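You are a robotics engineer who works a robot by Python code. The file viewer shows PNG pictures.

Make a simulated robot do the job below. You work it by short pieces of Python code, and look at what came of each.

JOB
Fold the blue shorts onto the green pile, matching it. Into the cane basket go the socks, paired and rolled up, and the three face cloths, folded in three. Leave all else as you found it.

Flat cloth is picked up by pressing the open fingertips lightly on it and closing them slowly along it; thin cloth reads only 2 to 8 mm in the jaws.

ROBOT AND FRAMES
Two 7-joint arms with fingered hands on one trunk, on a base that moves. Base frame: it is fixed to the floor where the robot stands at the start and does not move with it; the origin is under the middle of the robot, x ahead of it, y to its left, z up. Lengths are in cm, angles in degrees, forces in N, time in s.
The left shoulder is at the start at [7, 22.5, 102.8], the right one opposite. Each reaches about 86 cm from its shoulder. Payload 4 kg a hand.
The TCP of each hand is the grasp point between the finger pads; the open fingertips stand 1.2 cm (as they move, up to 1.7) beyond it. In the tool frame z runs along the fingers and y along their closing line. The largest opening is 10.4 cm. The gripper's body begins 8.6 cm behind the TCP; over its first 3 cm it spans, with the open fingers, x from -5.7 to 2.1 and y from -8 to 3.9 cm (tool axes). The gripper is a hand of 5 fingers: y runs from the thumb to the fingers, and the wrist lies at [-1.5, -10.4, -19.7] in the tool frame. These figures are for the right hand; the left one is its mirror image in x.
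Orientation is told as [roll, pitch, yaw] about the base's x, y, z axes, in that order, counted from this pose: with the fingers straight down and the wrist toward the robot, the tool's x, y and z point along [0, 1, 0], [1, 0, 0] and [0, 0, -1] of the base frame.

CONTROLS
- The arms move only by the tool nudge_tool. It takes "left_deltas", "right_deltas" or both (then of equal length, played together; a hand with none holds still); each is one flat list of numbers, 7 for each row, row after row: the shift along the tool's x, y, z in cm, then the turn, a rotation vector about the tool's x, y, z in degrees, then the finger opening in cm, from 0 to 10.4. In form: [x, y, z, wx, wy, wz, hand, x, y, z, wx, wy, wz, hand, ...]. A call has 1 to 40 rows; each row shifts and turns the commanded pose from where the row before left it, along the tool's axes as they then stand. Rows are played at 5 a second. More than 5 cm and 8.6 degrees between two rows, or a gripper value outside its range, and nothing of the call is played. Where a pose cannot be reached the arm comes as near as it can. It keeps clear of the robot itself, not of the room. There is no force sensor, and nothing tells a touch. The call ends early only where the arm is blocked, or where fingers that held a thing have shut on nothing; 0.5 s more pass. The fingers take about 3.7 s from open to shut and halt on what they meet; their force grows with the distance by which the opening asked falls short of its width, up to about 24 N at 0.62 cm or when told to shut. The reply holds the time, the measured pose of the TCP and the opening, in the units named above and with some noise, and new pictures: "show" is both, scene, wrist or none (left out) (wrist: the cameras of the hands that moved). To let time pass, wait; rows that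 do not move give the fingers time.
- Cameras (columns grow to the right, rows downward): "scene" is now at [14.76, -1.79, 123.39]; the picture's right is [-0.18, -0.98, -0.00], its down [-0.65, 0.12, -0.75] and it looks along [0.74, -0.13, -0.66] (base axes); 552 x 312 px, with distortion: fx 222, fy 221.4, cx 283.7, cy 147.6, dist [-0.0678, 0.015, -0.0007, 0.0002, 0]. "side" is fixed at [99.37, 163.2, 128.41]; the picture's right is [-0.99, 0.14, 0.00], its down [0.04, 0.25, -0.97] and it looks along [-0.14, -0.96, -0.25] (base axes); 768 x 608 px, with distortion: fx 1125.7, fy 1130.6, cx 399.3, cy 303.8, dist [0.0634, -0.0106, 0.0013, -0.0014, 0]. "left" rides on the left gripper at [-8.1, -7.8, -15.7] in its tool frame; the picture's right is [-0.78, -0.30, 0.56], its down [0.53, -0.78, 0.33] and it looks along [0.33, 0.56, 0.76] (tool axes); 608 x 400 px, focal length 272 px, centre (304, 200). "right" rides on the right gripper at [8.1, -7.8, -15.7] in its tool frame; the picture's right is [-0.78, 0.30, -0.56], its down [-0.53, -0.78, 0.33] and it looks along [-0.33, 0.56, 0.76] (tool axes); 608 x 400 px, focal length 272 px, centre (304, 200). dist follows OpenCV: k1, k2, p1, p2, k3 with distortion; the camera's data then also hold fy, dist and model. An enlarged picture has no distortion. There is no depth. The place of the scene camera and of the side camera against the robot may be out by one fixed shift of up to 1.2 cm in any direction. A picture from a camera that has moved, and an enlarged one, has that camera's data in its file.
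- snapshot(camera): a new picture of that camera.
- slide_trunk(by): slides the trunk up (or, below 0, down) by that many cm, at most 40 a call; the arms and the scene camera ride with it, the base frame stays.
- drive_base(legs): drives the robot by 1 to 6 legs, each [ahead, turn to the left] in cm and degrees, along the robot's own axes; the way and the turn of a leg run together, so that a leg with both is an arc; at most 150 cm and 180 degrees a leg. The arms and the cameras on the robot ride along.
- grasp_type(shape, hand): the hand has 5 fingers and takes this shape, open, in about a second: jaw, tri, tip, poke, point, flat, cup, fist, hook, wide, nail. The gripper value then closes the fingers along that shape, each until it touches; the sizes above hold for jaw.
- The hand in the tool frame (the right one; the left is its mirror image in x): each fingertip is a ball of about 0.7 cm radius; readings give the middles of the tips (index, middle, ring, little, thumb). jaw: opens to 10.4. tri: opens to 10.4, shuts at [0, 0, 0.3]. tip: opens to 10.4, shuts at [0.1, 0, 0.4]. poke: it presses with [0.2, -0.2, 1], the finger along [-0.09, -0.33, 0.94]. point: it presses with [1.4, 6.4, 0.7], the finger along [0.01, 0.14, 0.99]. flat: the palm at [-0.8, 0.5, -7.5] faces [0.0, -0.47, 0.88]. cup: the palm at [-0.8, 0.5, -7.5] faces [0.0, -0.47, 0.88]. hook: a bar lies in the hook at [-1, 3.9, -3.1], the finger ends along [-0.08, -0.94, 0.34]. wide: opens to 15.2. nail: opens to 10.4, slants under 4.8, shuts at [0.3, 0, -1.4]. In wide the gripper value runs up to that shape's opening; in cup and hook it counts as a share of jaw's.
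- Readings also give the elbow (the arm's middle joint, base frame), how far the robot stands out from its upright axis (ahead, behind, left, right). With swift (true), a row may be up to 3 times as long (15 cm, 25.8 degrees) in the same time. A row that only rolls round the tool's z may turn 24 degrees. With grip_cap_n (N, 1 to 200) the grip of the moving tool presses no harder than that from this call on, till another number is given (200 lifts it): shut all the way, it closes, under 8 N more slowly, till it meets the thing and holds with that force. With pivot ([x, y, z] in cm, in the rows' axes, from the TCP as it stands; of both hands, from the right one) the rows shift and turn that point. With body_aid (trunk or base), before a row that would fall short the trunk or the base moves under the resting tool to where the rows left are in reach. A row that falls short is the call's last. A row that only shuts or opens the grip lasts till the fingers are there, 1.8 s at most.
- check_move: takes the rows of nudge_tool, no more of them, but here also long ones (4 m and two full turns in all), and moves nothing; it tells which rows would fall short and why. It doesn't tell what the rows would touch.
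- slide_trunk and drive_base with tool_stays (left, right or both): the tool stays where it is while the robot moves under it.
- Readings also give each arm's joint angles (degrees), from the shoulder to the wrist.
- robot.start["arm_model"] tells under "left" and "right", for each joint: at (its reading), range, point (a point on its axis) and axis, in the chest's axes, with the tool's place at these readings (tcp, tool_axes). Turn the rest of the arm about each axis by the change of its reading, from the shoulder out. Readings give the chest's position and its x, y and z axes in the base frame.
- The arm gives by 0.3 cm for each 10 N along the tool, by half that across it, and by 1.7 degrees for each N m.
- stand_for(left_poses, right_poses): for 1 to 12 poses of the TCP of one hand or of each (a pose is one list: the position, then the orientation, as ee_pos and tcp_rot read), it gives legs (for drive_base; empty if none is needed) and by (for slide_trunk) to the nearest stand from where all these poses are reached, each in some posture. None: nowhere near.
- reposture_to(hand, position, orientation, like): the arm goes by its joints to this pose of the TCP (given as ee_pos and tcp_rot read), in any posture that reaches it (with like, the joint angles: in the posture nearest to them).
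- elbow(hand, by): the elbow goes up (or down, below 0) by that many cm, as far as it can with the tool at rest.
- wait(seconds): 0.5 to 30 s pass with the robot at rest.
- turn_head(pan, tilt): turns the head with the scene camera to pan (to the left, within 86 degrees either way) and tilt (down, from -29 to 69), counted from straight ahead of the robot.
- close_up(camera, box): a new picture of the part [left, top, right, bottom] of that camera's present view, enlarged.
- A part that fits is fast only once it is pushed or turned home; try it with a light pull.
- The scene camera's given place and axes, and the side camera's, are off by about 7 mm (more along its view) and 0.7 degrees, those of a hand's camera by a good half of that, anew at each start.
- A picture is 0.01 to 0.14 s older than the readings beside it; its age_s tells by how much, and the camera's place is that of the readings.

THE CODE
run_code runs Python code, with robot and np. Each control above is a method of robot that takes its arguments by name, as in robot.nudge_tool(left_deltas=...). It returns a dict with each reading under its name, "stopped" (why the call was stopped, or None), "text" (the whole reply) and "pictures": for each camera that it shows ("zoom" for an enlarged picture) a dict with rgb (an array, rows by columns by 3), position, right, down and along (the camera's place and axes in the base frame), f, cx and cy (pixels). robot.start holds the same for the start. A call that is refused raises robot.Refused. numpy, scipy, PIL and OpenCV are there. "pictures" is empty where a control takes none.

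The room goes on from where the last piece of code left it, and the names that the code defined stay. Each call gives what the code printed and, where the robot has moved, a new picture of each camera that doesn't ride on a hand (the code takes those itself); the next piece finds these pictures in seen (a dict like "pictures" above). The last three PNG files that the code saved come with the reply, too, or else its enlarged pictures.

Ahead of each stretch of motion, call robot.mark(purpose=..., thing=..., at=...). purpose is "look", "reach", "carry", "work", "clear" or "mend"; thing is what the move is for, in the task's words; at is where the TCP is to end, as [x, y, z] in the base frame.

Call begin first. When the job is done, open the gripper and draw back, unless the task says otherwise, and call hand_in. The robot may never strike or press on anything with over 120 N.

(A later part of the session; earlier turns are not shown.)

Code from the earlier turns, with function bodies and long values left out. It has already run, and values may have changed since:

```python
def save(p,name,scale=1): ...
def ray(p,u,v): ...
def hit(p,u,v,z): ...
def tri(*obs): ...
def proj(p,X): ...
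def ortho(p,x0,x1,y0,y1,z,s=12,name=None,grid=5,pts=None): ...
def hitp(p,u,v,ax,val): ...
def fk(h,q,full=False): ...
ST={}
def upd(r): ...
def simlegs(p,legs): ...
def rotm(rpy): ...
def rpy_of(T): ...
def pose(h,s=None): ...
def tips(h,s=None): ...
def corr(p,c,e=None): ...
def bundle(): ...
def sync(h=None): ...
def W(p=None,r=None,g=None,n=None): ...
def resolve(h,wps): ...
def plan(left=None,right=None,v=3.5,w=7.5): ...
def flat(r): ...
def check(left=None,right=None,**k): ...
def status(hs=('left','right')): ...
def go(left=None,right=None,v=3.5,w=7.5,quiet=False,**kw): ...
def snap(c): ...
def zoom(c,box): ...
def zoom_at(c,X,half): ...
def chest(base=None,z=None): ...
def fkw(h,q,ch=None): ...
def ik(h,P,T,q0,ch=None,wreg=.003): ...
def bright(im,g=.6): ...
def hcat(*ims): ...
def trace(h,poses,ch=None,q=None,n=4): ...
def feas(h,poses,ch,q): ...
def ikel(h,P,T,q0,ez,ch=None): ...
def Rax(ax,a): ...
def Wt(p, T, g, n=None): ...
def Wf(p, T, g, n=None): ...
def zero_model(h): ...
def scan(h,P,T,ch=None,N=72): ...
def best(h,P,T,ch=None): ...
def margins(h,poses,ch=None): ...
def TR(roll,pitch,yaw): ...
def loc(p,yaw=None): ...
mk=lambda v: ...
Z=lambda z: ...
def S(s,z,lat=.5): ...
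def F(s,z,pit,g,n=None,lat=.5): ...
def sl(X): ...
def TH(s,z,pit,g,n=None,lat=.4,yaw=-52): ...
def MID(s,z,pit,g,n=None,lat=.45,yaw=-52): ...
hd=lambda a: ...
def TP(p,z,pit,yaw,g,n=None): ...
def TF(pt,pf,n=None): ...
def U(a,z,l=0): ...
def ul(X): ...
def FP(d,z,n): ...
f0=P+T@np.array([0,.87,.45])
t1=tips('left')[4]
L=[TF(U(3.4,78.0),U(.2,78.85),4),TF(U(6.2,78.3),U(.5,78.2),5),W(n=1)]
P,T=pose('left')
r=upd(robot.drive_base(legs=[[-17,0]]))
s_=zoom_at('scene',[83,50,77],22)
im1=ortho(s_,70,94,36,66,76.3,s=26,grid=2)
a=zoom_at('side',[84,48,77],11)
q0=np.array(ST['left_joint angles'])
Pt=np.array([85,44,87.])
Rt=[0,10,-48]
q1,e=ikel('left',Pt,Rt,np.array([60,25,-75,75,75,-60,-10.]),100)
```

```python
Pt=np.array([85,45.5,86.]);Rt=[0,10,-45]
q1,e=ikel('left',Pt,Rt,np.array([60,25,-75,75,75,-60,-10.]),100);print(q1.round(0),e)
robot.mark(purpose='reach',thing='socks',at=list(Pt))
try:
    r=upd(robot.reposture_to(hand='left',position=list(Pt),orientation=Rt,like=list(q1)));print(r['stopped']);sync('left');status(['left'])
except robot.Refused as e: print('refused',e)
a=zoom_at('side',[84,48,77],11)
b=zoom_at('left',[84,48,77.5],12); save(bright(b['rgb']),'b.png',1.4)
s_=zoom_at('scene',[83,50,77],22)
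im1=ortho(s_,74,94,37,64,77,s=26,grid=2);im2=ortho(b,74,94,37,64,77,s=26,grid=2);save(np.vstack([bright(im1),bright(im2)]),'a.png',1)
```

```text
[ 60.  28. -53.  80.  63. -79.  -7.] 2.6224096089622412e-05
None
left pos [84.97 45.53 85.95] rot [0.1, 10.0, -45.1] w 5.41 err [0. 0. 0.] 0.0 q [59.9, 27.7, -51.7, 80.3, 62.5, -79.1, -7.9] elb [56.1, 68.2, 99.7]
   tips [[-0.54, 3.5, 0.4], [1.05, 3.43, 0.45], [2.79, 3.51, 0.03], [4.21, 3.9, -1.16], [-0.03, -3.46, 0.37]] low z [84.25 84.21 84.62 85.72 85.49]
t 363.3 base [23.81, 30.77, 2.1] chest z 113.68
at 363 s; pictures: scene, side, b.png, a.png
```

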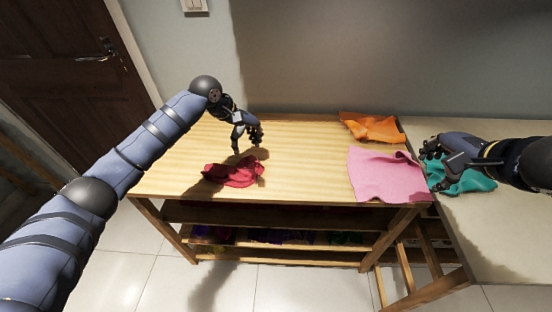

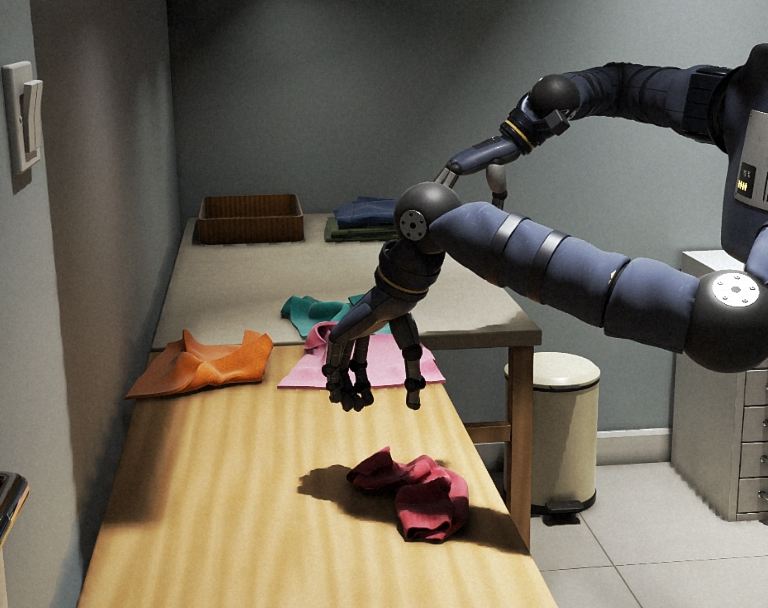

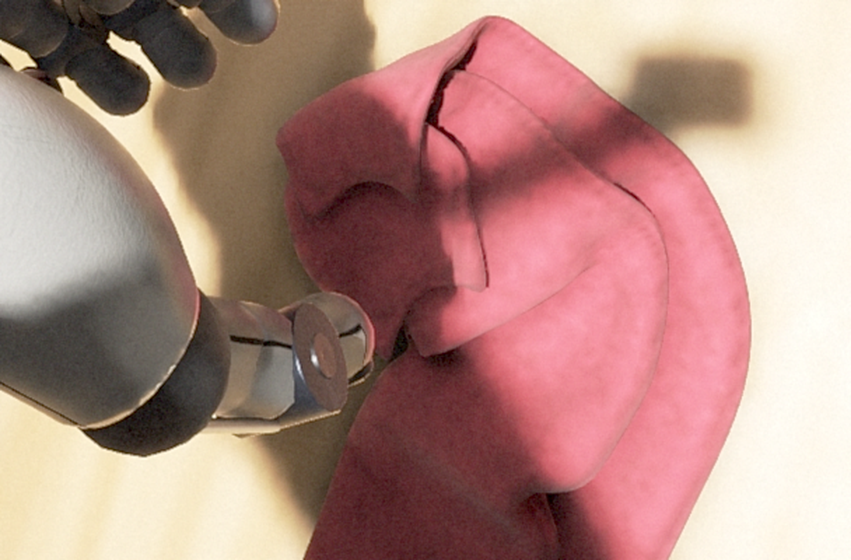

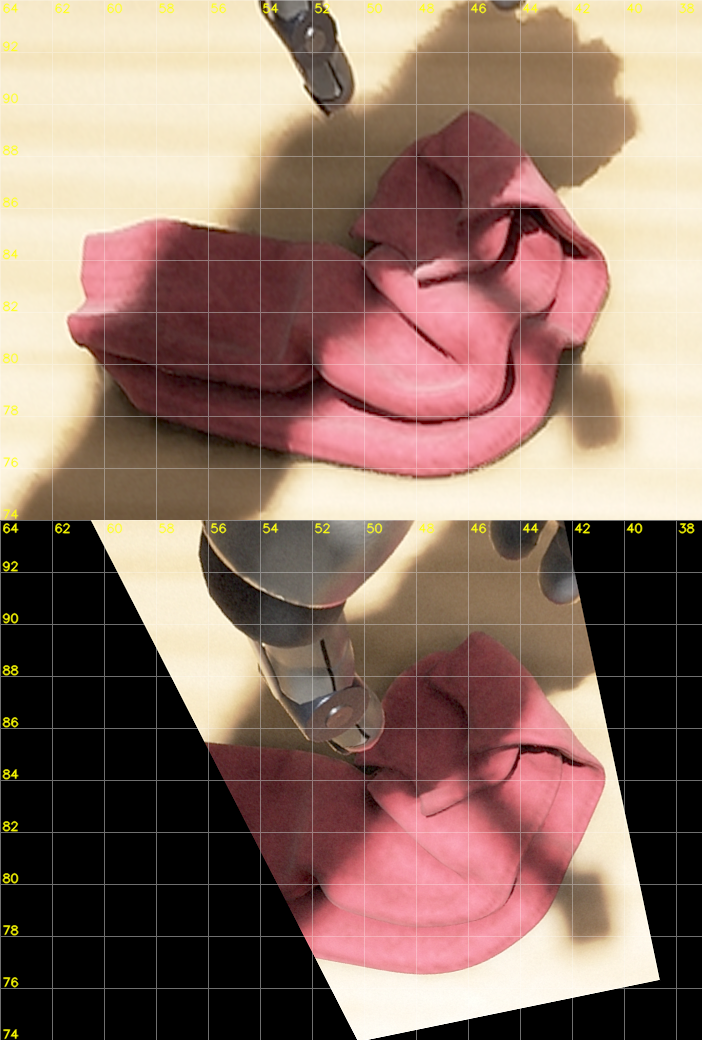

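```python
O=np.array([86.8,43.35,0]);u=hd(131)
th=U(5.0,77.9,.5)
L=[TF(U(5.2,80.5,.5),U(-2.1,79.4,-.4),3),TF(th,U(-2.0,76.8,-.4),2),TF(th,U(0,76.78,-.15),4),TF(th,U(1.9,76.8,.1),5),TF(th,U(2.75,77.0,.2),3),W(g=.3,n=2),W(n=1)]
r=check(left=L)
if 'short' not in r['text']:
    robot.mark(purpose='work',thing='socks',at=list(L[-3]['p']))
    go(left=L)
    a=zoom_at('side',[84,47,78],9); save(bright(a['rgb'],.5),'a.png',1.1)
    b=zoom_at('left',[84,47,78],9); save(bright(b['rgb']),'b.png',1.3)
    c=zoom_at('scene',[83,50,77],16); save(bright(c['rgb']),'c.png',1.4)
```

```text
20 rows: every row is in reach
left fingertips at the last pose, as now bent (base frame): [[85.8, 43.4, 76.2], [87.2, 44.4, 76.2], [88.7, 45.2, 76.5], [90.3, 45.4, 77.5], [82.8, 49.2, 78.8]]
left pos [84.67 46.42 77.76] rot [0.0, 21.5, -56.5] w 0.89 err [ 0.08  0.02 -0.02] 0.2 q [59.2, 20.5, -58.1, 63.5, 62.1, -79.2, -25.1] elb [57.3, 64.3, 99.3]
   tips [[-0.66, 1.23, 0.41], [1.05, 1.07, 0.31], [2.74, 0.73, 0.05], [4.25, 0.89, -1.17], [-0.22, -0.53, 0.1]] low z [76.23 76.38 76.75 77.82 77.16]
t 367.9 base [23.82, 30.77, 2.1] chest z 114.52
at 368 s; pictures: scene, side, a.png, b.png, c.png
```

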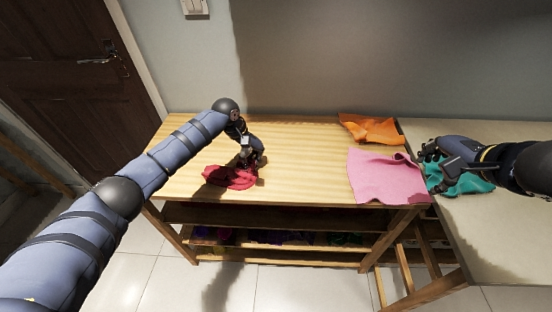

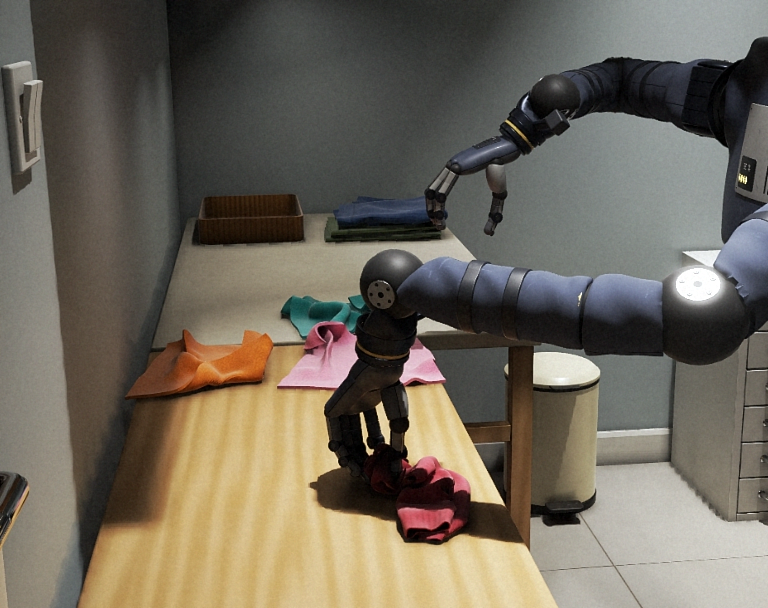

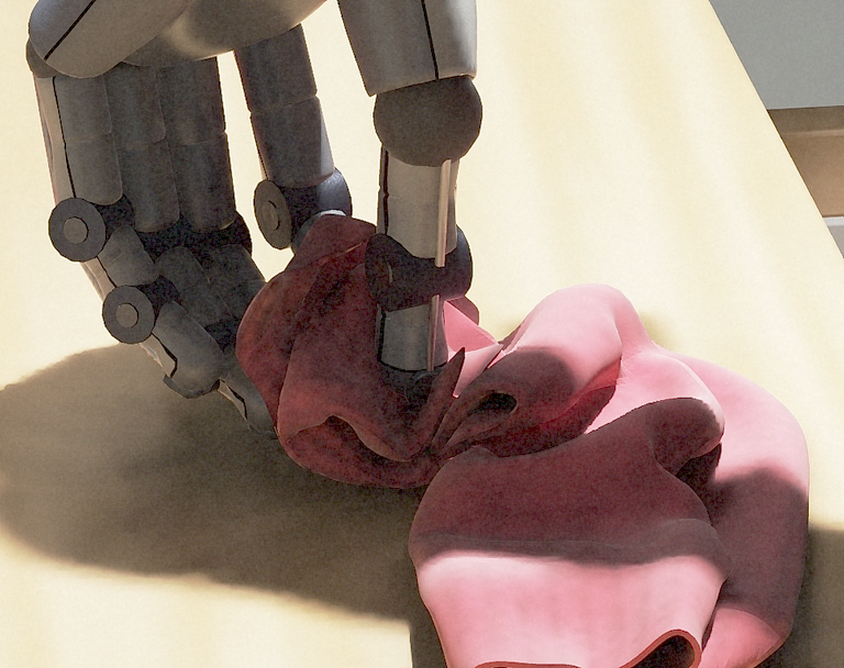

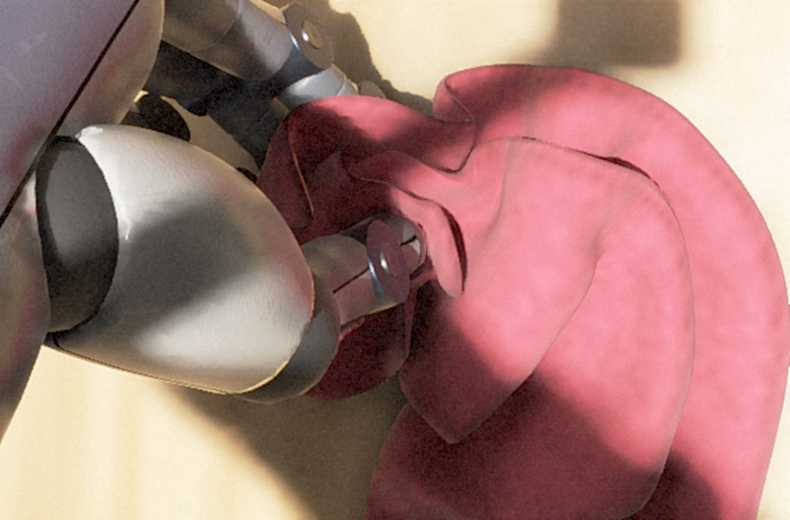

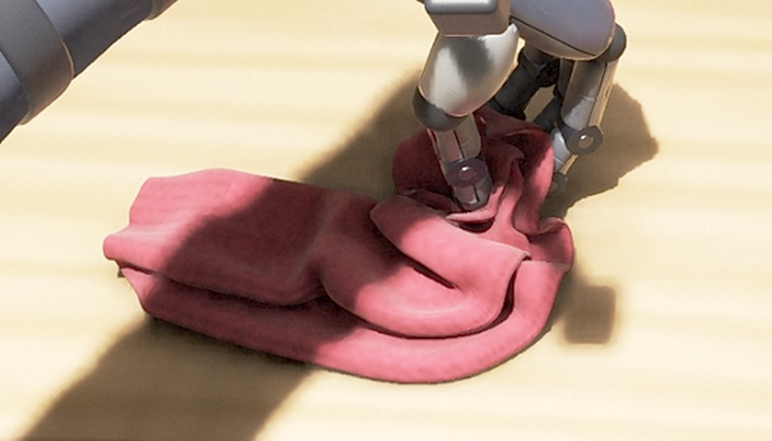

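```python
ps=[([84.5,46.6,79.8],[0,0,-58]),([83.6,48.0,82.0],[0,-22,-64]),([82.3,50.4,81.7],[0,-37,-72]),([81.4,52.5,79.3],[0,-44,-79])]
print(margins('left',[(np.array(p),rotm(r)) for p,r in ps]))
trace('left',ps)
L=[W(p,r,.3,3) for p,r in ps]
r=check(left=L)
```

```text
[61, 59, 44, 31]
left [84.5, 46.6, 79.8] q [ 49.  31. -48.  77.  71. -66. -32.] err 0.0 elb [52. 70. 97.] wr [ 80.  56. 100.]
left [83.6, 48.0, 82.0] q [ 38.  35. -33.  79.  93. -59. -57.] err 0.0 elb [48. 72. 94.] wr [77. 64. 96.]
left [82.3, 50.4, 81.7] q [ 33.  32. -23.  67. 111. -70. -82.] err 0.0 elb [46. 71. 92.] wr [77. 70. 91.]
left [81.4, 52.5, 79.3] q [ 37.  29. -21.  49. 117. -84. -97.] err 0.0 elb [49. 69. 92.] wr [79. 74. 86.]
12 rows: every row is in reach
left fingertips at the last pose, as now bent (base frame): [[80.9, 51.2, 79.9], [82.7, 51.7, 79.9], [84.2, 52.5, 79.8], [85.6, 53.5, 80.8], [81.2, 52.7, 78.9]]
at 368 s; pictures: scene, side
```

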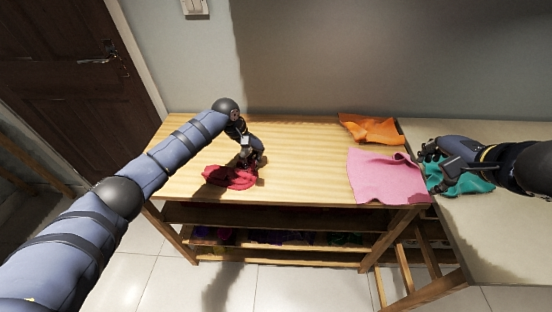

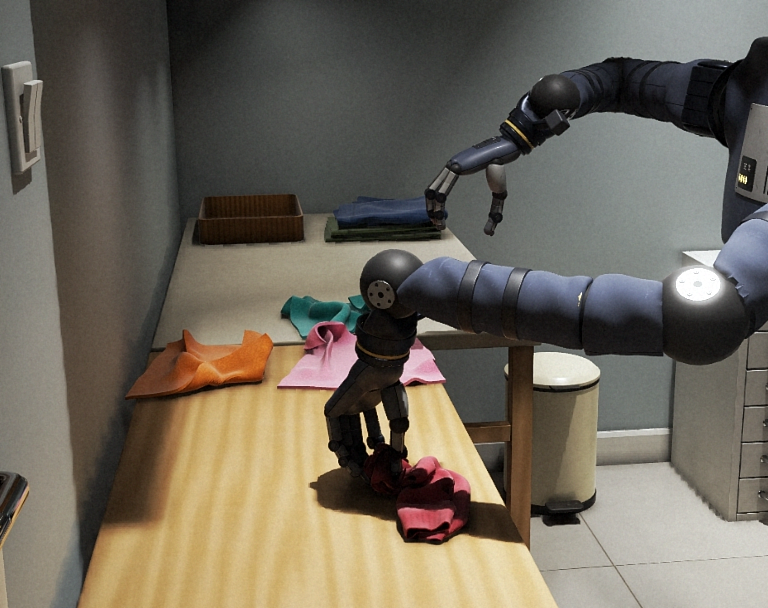

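```python
robot.mark(purpose='work',thing='socks',at=ps[-1][0])
go(left=L)
a=zoom_at('side',[82,51,78],11); save(bright(a['rgb'],.5),'a.png',1.0)
b=zoom_at('left',[81.5,51,78],9); save(bright(b['rgb']),'b.png',1.3)
c=zoom_at('scene',[81,52,77],16); save(bright(c['rgb']),'c.png',1.4)
print(tips('left').round(1))
```

```text
left pos [81.43 52.47 79.28] rot [-0.2, -44.0, -78.6] w 0.17 err [ 0.03 -0.03 -0.02] 0.3 q [37.0, 28.8, -21.9, 49.2, 117.8, -83.5, -97.2] elb [48.6, 69.3, 92.3]
   tips [[-0.64, 0.9, 0.49], [1.06, 0.86, 0.43], [2.73, 0.2, 0.03], [4.31, 0.38, -1.24], [-0.09, -0.93, 0.3]] low z [78.85 78.87 78.69 79.73 77.72]
t 370.9 base [23.81, 30.77, 2.1] chest z 114.52
[[81.  51.4 79.6]
 [82.6 51.8 79.6]
 [84.1 52.8 79.4]
 [85.5 53.9 80.4]
 [81.2 52.9 78.4]]
at 371 s; pictures: scene, side, a.png, b.png, c.png
```

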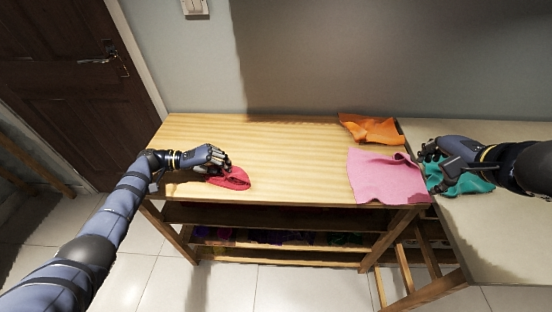

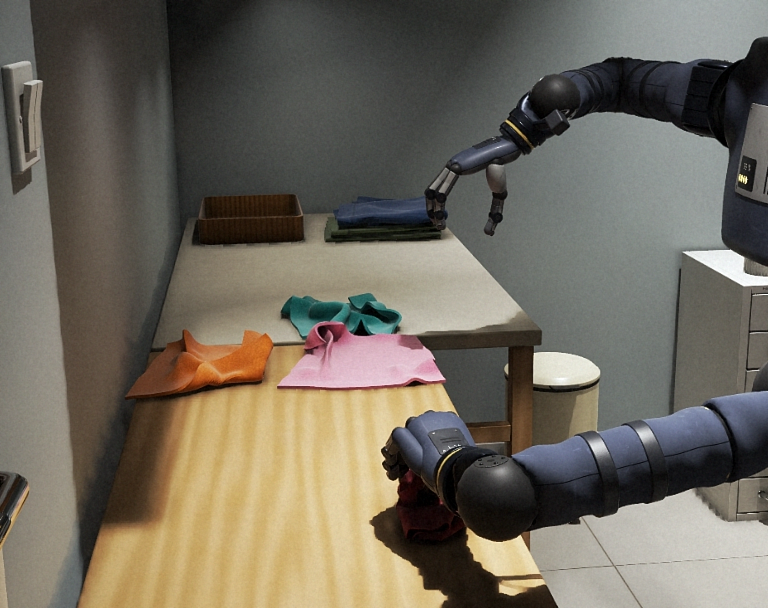

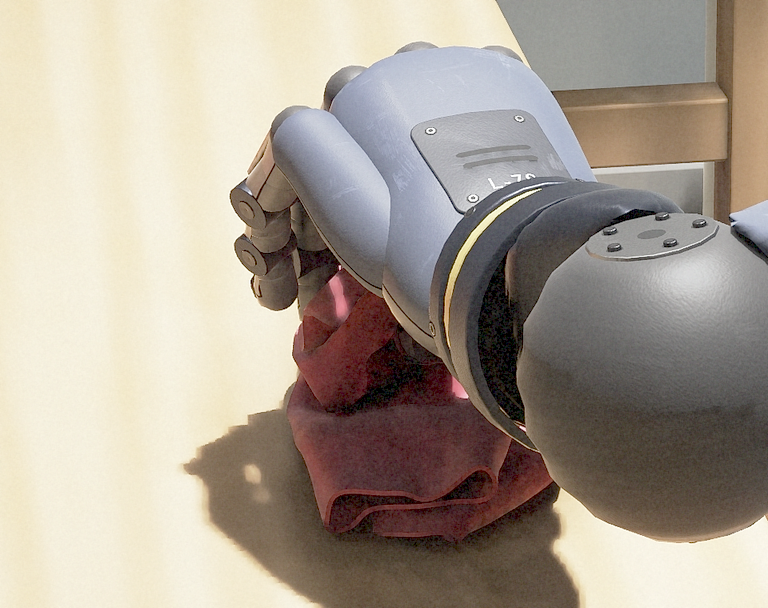

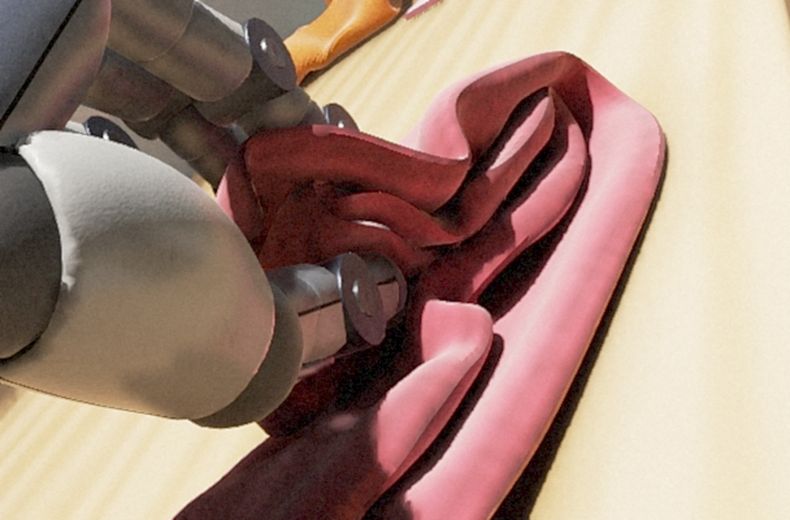

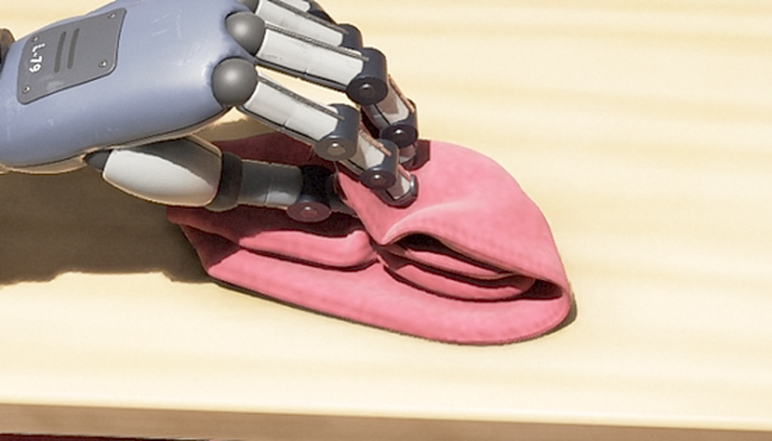

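```python
P,T=pose('left');f0=P+T@np.array([0,.88,.46]);t1=tips('left')[4];print(f0,t1)
O=f0*[1,1,0];u=hd(98)
L=[TF(U(2.6,78.5),U(0,78.7),4),TF(U(3.6,78.6),U(0,77.95),2),TF(U(6.3,78.9),U(.1,77.85),4),W(n=1)]
r=check(left=L)
if 'short' not in r['text']:
    robot.mark(purpose='work',thing='socks',at=list(L[-2]['p']))
    go(left=L)
    a=zoom_at('side',[82,52,78],10); save(bright(a['rgb'],.5),'a.png',1.0)
    b=zoom_at('left',[81.5,52,77.5],10); save(bright(b['rgb']),'b.png',1.3)
    c=zoom_at('scene',[81,52,77],16); save(bright(c['rgb']),'c.png',1.4)
```

```text
[81.61670644 51.53591558 79.56040507] [81.24966751 52.90372077 78.41839308]
12 rows: every row is in reach
left fingertips at the last pose, as now bent (base frame): [[80.7, 53.7, 78.1], [82.4, 54.0, 78.2], [83.9, 54.8, 78.7], [85.5, 54.6, 79.9], [81.0, 55.5, 78.6]]
left pos [81.17 54.6  78.83] rot [-0.1, 9.6, -81.9] w 5.15 err [-0.01 -0.05  0.11] 0.2 q [52.4, 34.9, -49.1, 71.4, 80.0, -81.1, -60.9] elb [52.4, 71.8, 98.6]
   tips [[-0.62, 3.41, 0.43], [1.16, 3.38, 0.45], [2.64, 3.18, -0.03], [4.23, 3.35, -1.25], [0.01, -3.21, 0.26]] low z [77.14 77.12 77.62 78.8  78.41]
t 373.8 base [23.82, 30.77, 2.1] chest z 114.53
at 375 s; pictures: scene, side, a.png, b.png, c.png
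```

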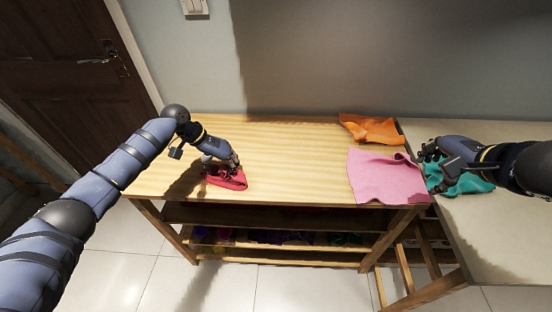

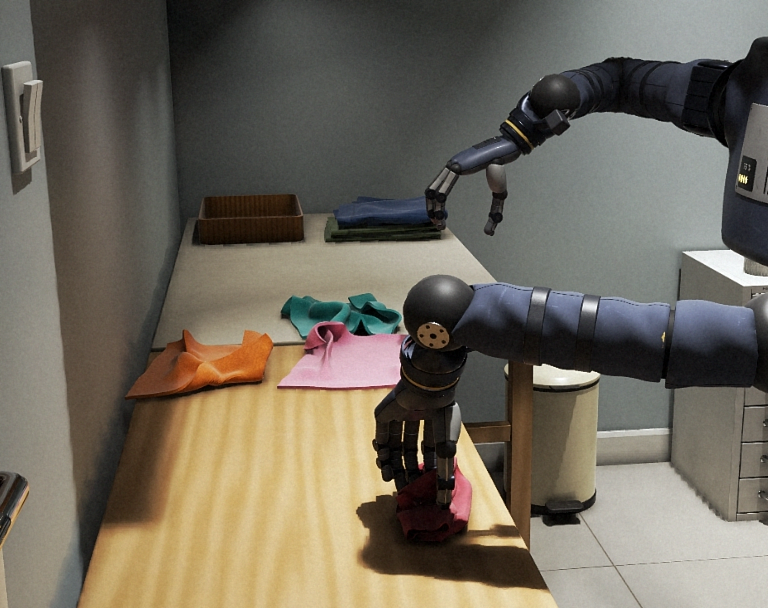

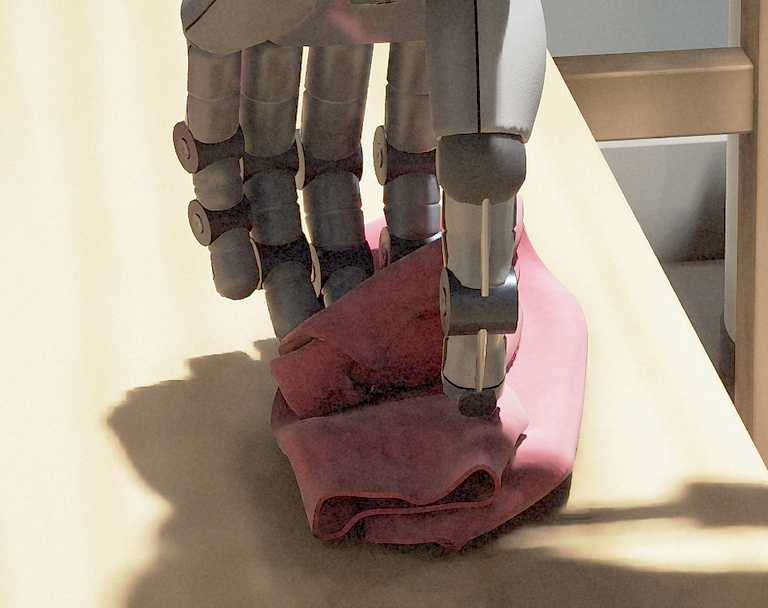

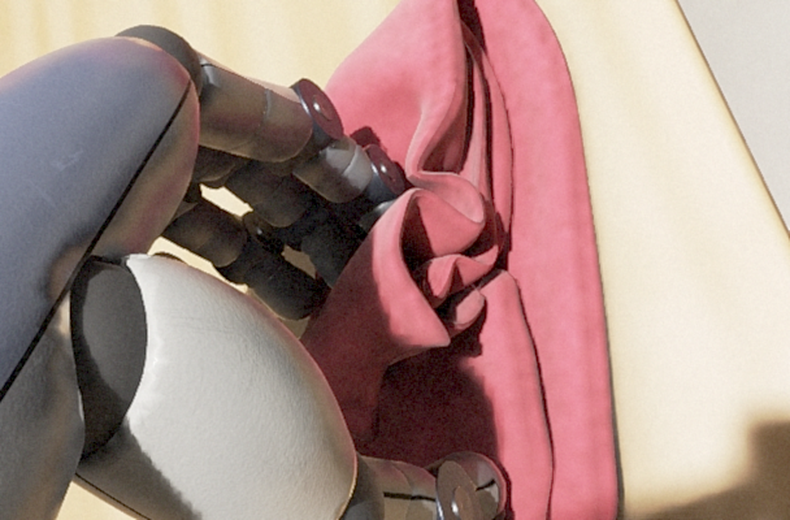

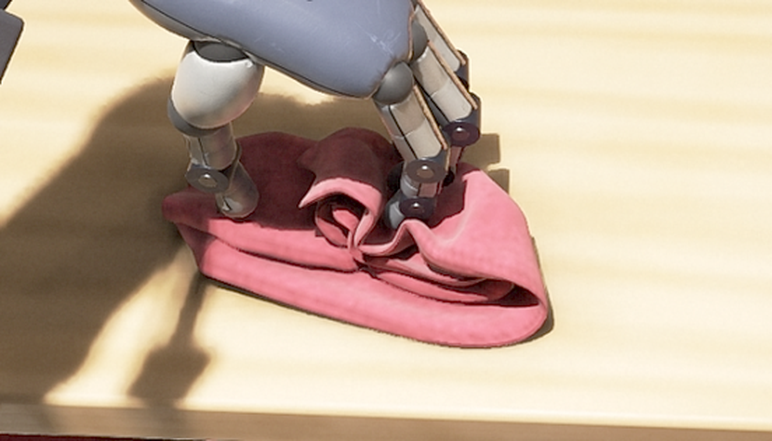

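```python
b=zoom_at('left',[80.3,53.3,78.8],5); save(bright(b['rgb'],.55),'b.png',1.4)
c=zoom_at('scene',[80.5,53,78.5],6); save(bright(c['rgb'],.55),'c.png',1.5)
a=zoom_at('side',[82,54,79],6); save(bright(a['rgb'],.4),'a.png',1.0)
print(tips('left').round(1))
```

```text
[[81.  51.3 77.8]
 [82.8 51.5 77.8]
 [84.2 51.9 78.3]
 [85.9 51.7 79.5]
 [80.7 57.8 79.1]]
at 375 s; pictures: b.png, c.png, a.png
```

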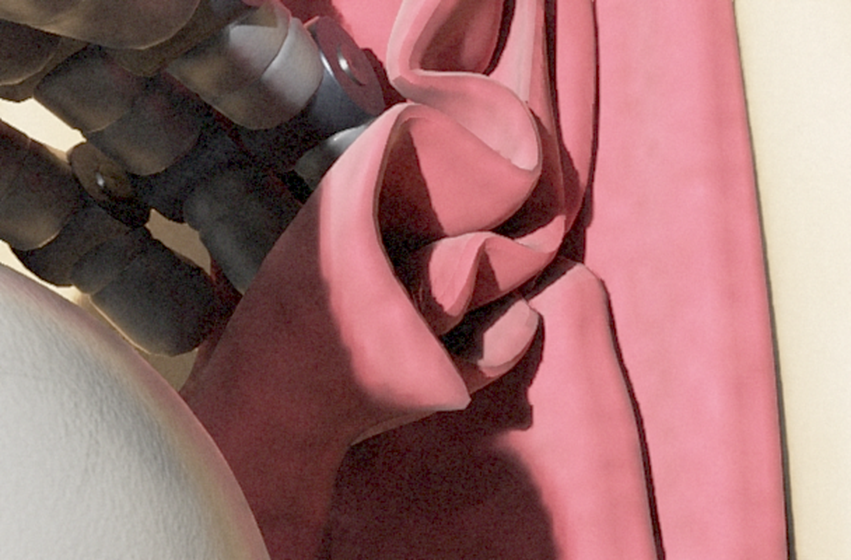

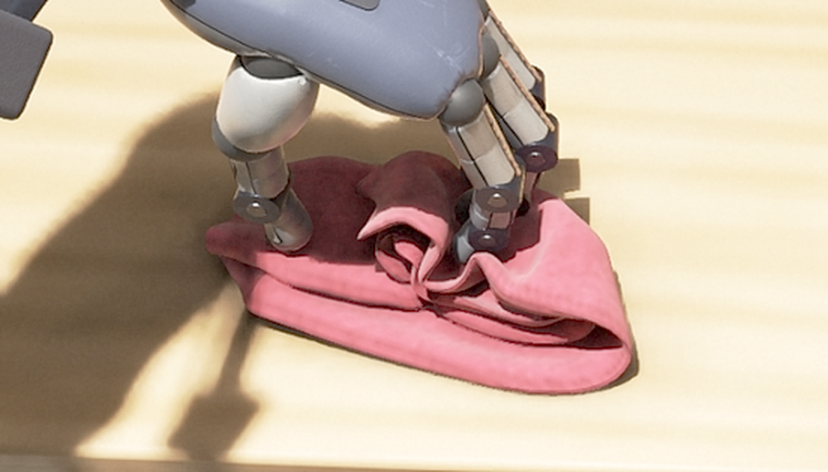

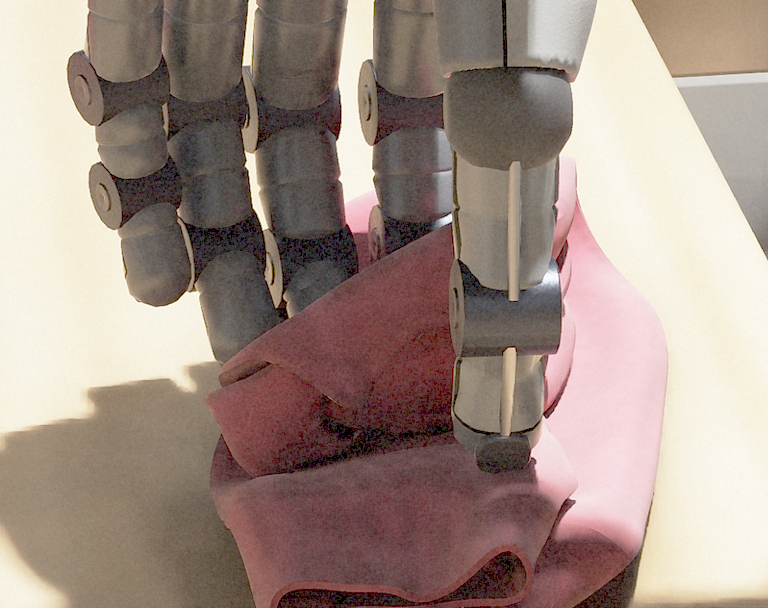

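```python
L=[TF(U(4.7,80.1,.3),U(0,78.2,0),3),TF(U(3.3,79.1,.3),U(.2,78.45,0),3),TF(U(2.35,78.9,.3),U(.45,78.5,0),3),W(g=.3,n=2),W(n=1)]
robot.mark(purpose='mend',thing='socks',at=[84.5,46.5,78.3])
go(left=L)
P,T=pose('left')
go(left=[W(P+[.5,-1.2,2.6],[0,8,-78],.3,3)])
b=zoom_at('left',[81.5,51,79.5],8); save(bright(b['rgb'],.55),'b.png',1.3)
c=zoom_at('scene',[81,52,78],14); save(bright(c['rgb'],.55),'c.png',1.4)
a=zoom_at('side',[82,52,79],9); save(bright(a['rgb'],.45),'a.png',1.0)
```

```text
left pos [81.61 52.85 79.07] rot [-0.1, 11.6, -90.8] w 1.06 err [ 0.04 -0.02  0.03] 0.3 q [56.1, 31.5, -52.8, 68.1, 80.4, -84.2, -67.2] elb [54.2, 70.1, 99.3]
   tips [[-0.48, 1.41, 0.43], [1.11, 1.26, 0.28], [2.69, 0.84, 0.01], [4.16, 1.03, -1.17], [-0.12, -0.18, -0.04]] low z [77.67 77.84 78.19 79.3  78.45]
t 378.1 base [23.82, 30.77, 2.1] chest z 114.49
left pos [82.14 51.65 81.68] rot [0.0, 8.0, -78.1] w 1.06 err [0.03 0.   0.01] 0.1 q [54.9, 33.4, -49.4, 73.7, 79.7, -80.6, -53.0] elb [53.4, 71.1, 99.2]
   tips [[-0.48, 1.41, 0.43], [1.11, 1.26, 0.28], [2.69, 0.7, 0.06], [4.16, 1.03, -1.17], [-0.12, -0.18, -0.04]] low z [80.36 80.53 80.82 82.   81.04]
t 379.1 base [23.82, 30.77, 2.1] chest z 114.49
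at 379 s; pictures: scene, side, b.png, c.png, a.png
```

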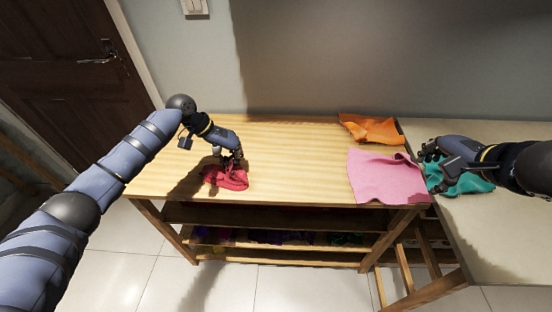

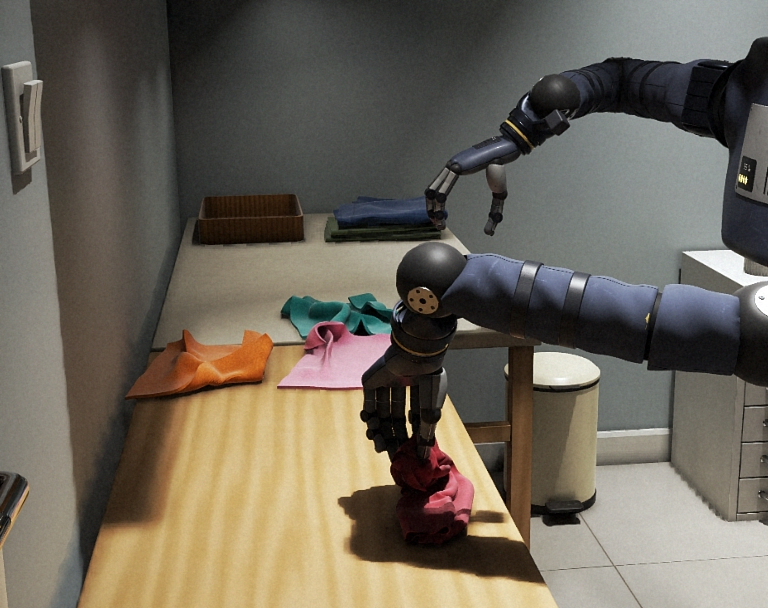

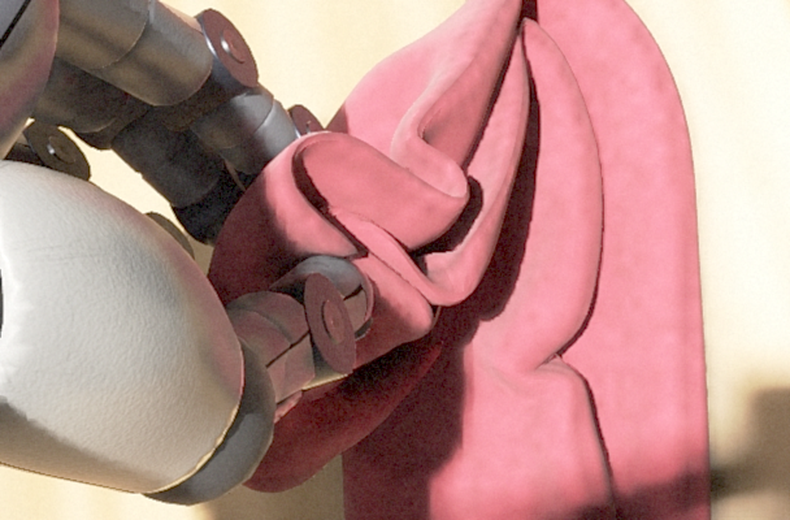

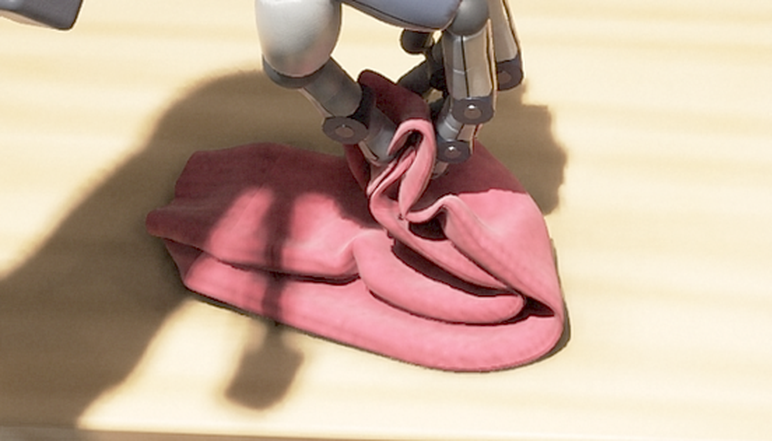

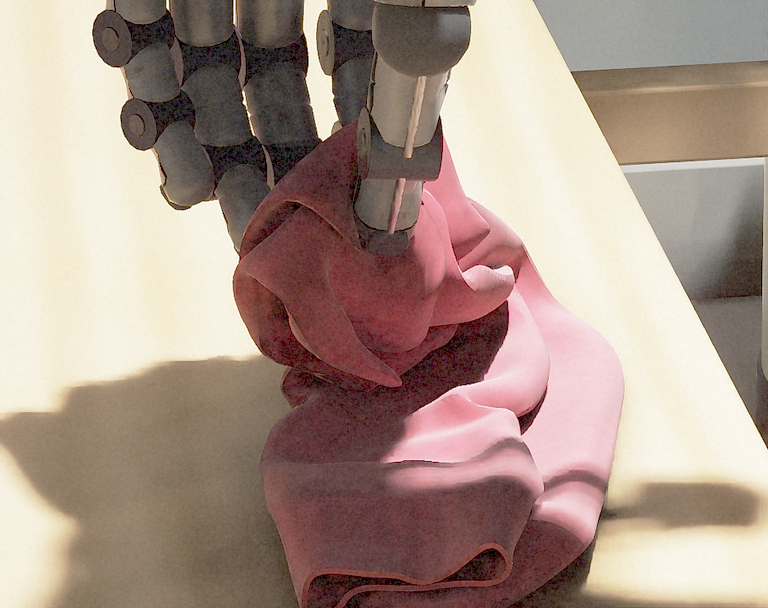

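```python
O=np.array([86.8,43.35,0]);u=hd(131)
L=[W([83.8,48.4,82.2],[0,18,-64],.3,3),W([85.3,45.8,80.3],[0,28,-53],.3,3),W([86.0,44.9,78.2],[0,33,-49],.3,2),
   TF(U(2.6,78.0,.6),U(-.6,76.9,.4),4),TF(U(2.6,77.75,.6),U(-2.2,77.0,.3),3),W(n=1)]
r=check(left=L)
if 'short' not in r['text']:
    robot.mark(purpose='mend',thing='socks',at=list(L[-2]['p']))
    go(left=L)
    b=zoom_at('left',[84,47,77.5],10); save(bright(b['rgb'],.55),'b.png',1.3)
    c=zoom_at('scene',[83,50,77],16); save(bright(c['rgb'],.55),'c.png',1.4)
    a=zoom_at('side',[84,49,78],10); save(bright(a['rgb'],.45),'a.png',1.0)
```

```text
16 rows: every row is in reach
left fingertips at the last pose, as now bent (base frame): [[87.5, 42.4, 77.1], [88.6, 43.5, 77.3], [89.6, 44.8, 77.6], [91.1, 45.4, 78.8], [86.9, 43.8, 77.9]]
left pos [87.09 43.77 77.72] rot [0.1, 9.1, -52.5] w 3.53 err [ 0.05  0.02 -0.  ] 0.3 q [56.1, 21.3, -54.6, 65.1, 63.5, -68.0, -23.7] elb [56.3, 64.8, 98.0]
   tips [[-0.58, 2.4, 0.44], [1.15, 2.36, 0.41], [2.63, 2.41, 0.16], [4.2, 2.56, -1.16], [0.06, -2.44, 0.29]] low z [76.2  76.24 76.49 77.77 77.12]
t 382.7 base [23.82, 30.77, 2.1] chest z 114.5
at 383 s; pictures: scene, side, b.png, c.png, a.png
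```

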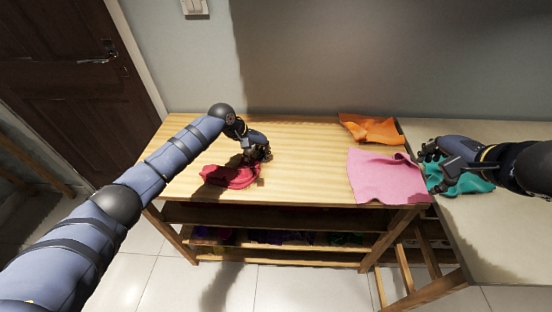

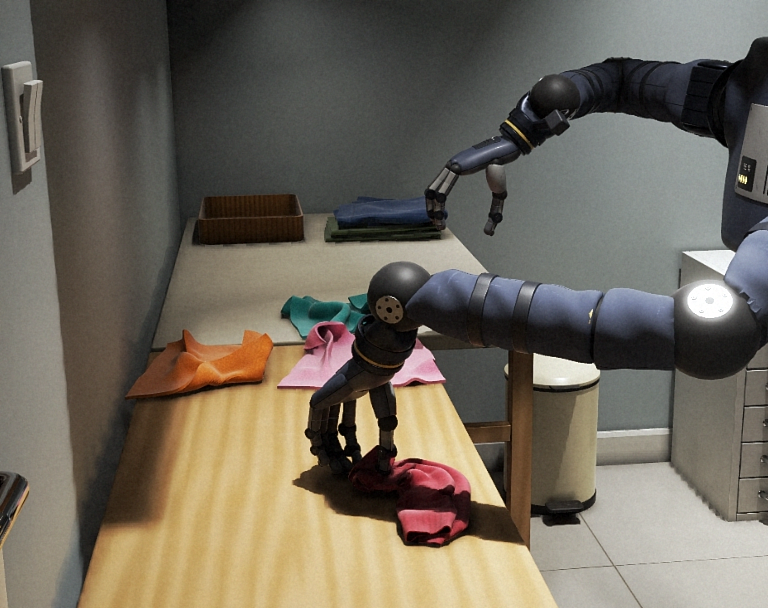

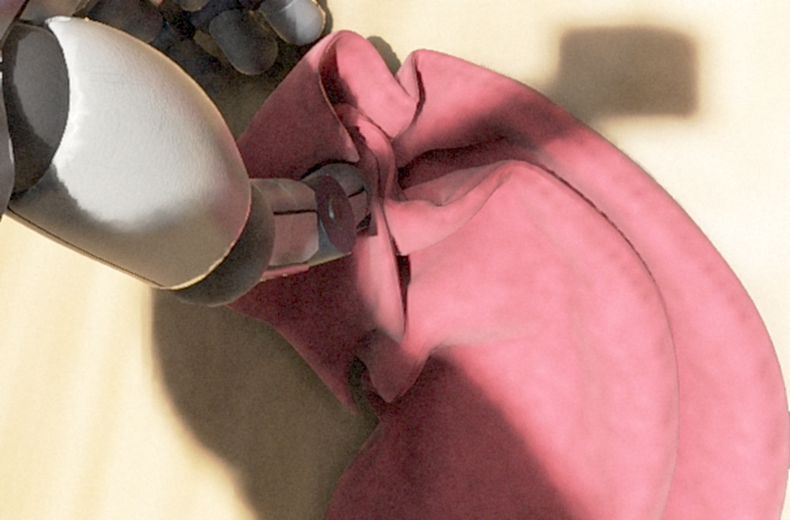

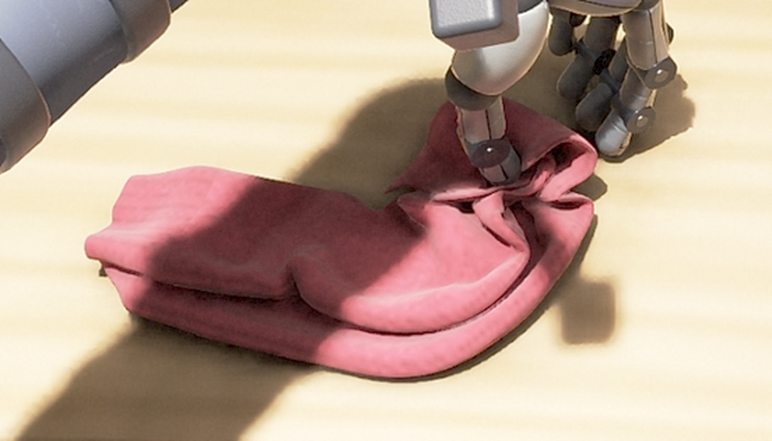

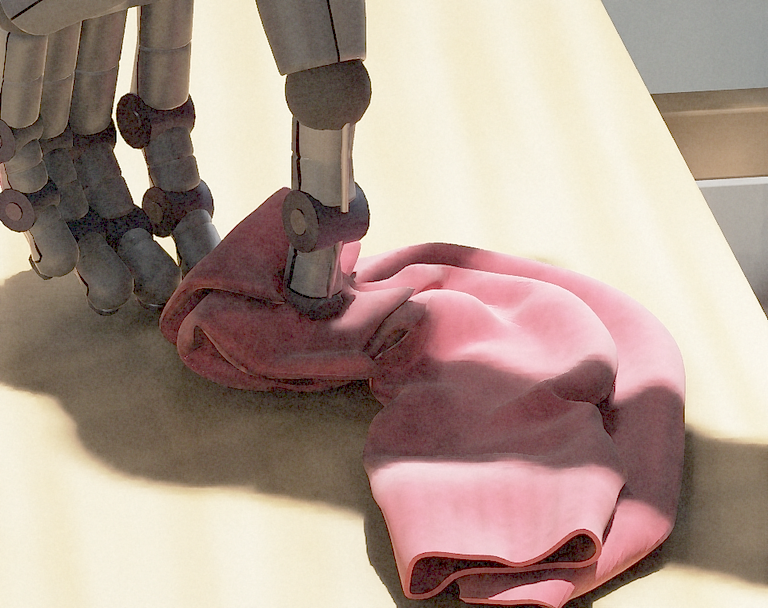

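```python
P,T=pose('left')
fz=np.array([82.0,55.7,77.4])
L=[W(P+Z(4.2),None,4.2,2),TF([83.0,57.0,82.5],[83.6,50.2,82.3],4),TF([82.25,63.3,78.6],[82.0,55.7,79.6],3),TF([82.25,63.1,76.8],fz,2),W(n=1)]
r=check(left=L)
if 'short' not in r['text']:
    robot.mark(purpose='reach',thing='socks',at=list(L[-2]['p']))
    go(left=L)
    b=zoom_at('left',[82,58,77.5],9); save(bright(b['rgb'],.55),'b.png',1.3)
    c=zoom_at('scene',[83,52,77],18); save(bright(c['rgb'],.55),'c.png',1.4)
    a=zoom_at('side',[83,55,78],11); save(bright(a['rgb'],.45),'a.png',1.0)
```

```text
12 rows: every row is in reach
left fingertips at the last pose, as now bent (base frame): [[81.4, 57.0, 77.3], [83.1, 56.9, 77.3], [84.7, 56.9, 77.6], [86.2, 56.8, 78.9], [82.2, 62.0, 77.0]]
left pos [82.09 59.48 77.47] rot [-0.1, -4.6, -91.9] w 5.97 err [-0.04  0.05  0.02] 0.1 q [53.3, 33.2, -42.3, 49.7, 93.1, -88.1, -91.1] elb [53.1, 71.1, 98.7]
   tips [[-0.64, 3.63, 0.44], [1.09, 3.71, 0.4], [2.78, 3.75, 0.14], [4.26, 3.91, -1.17], [-0.04, -3.85, 0.29]] low z [76.62 76.67 76.93 78.24 76.17]
t 385.5 base [23.81, 30.77, 2.1] chest z 114.5
at 385 s; pictures: scene, side, b.png, c.png, a.png
```

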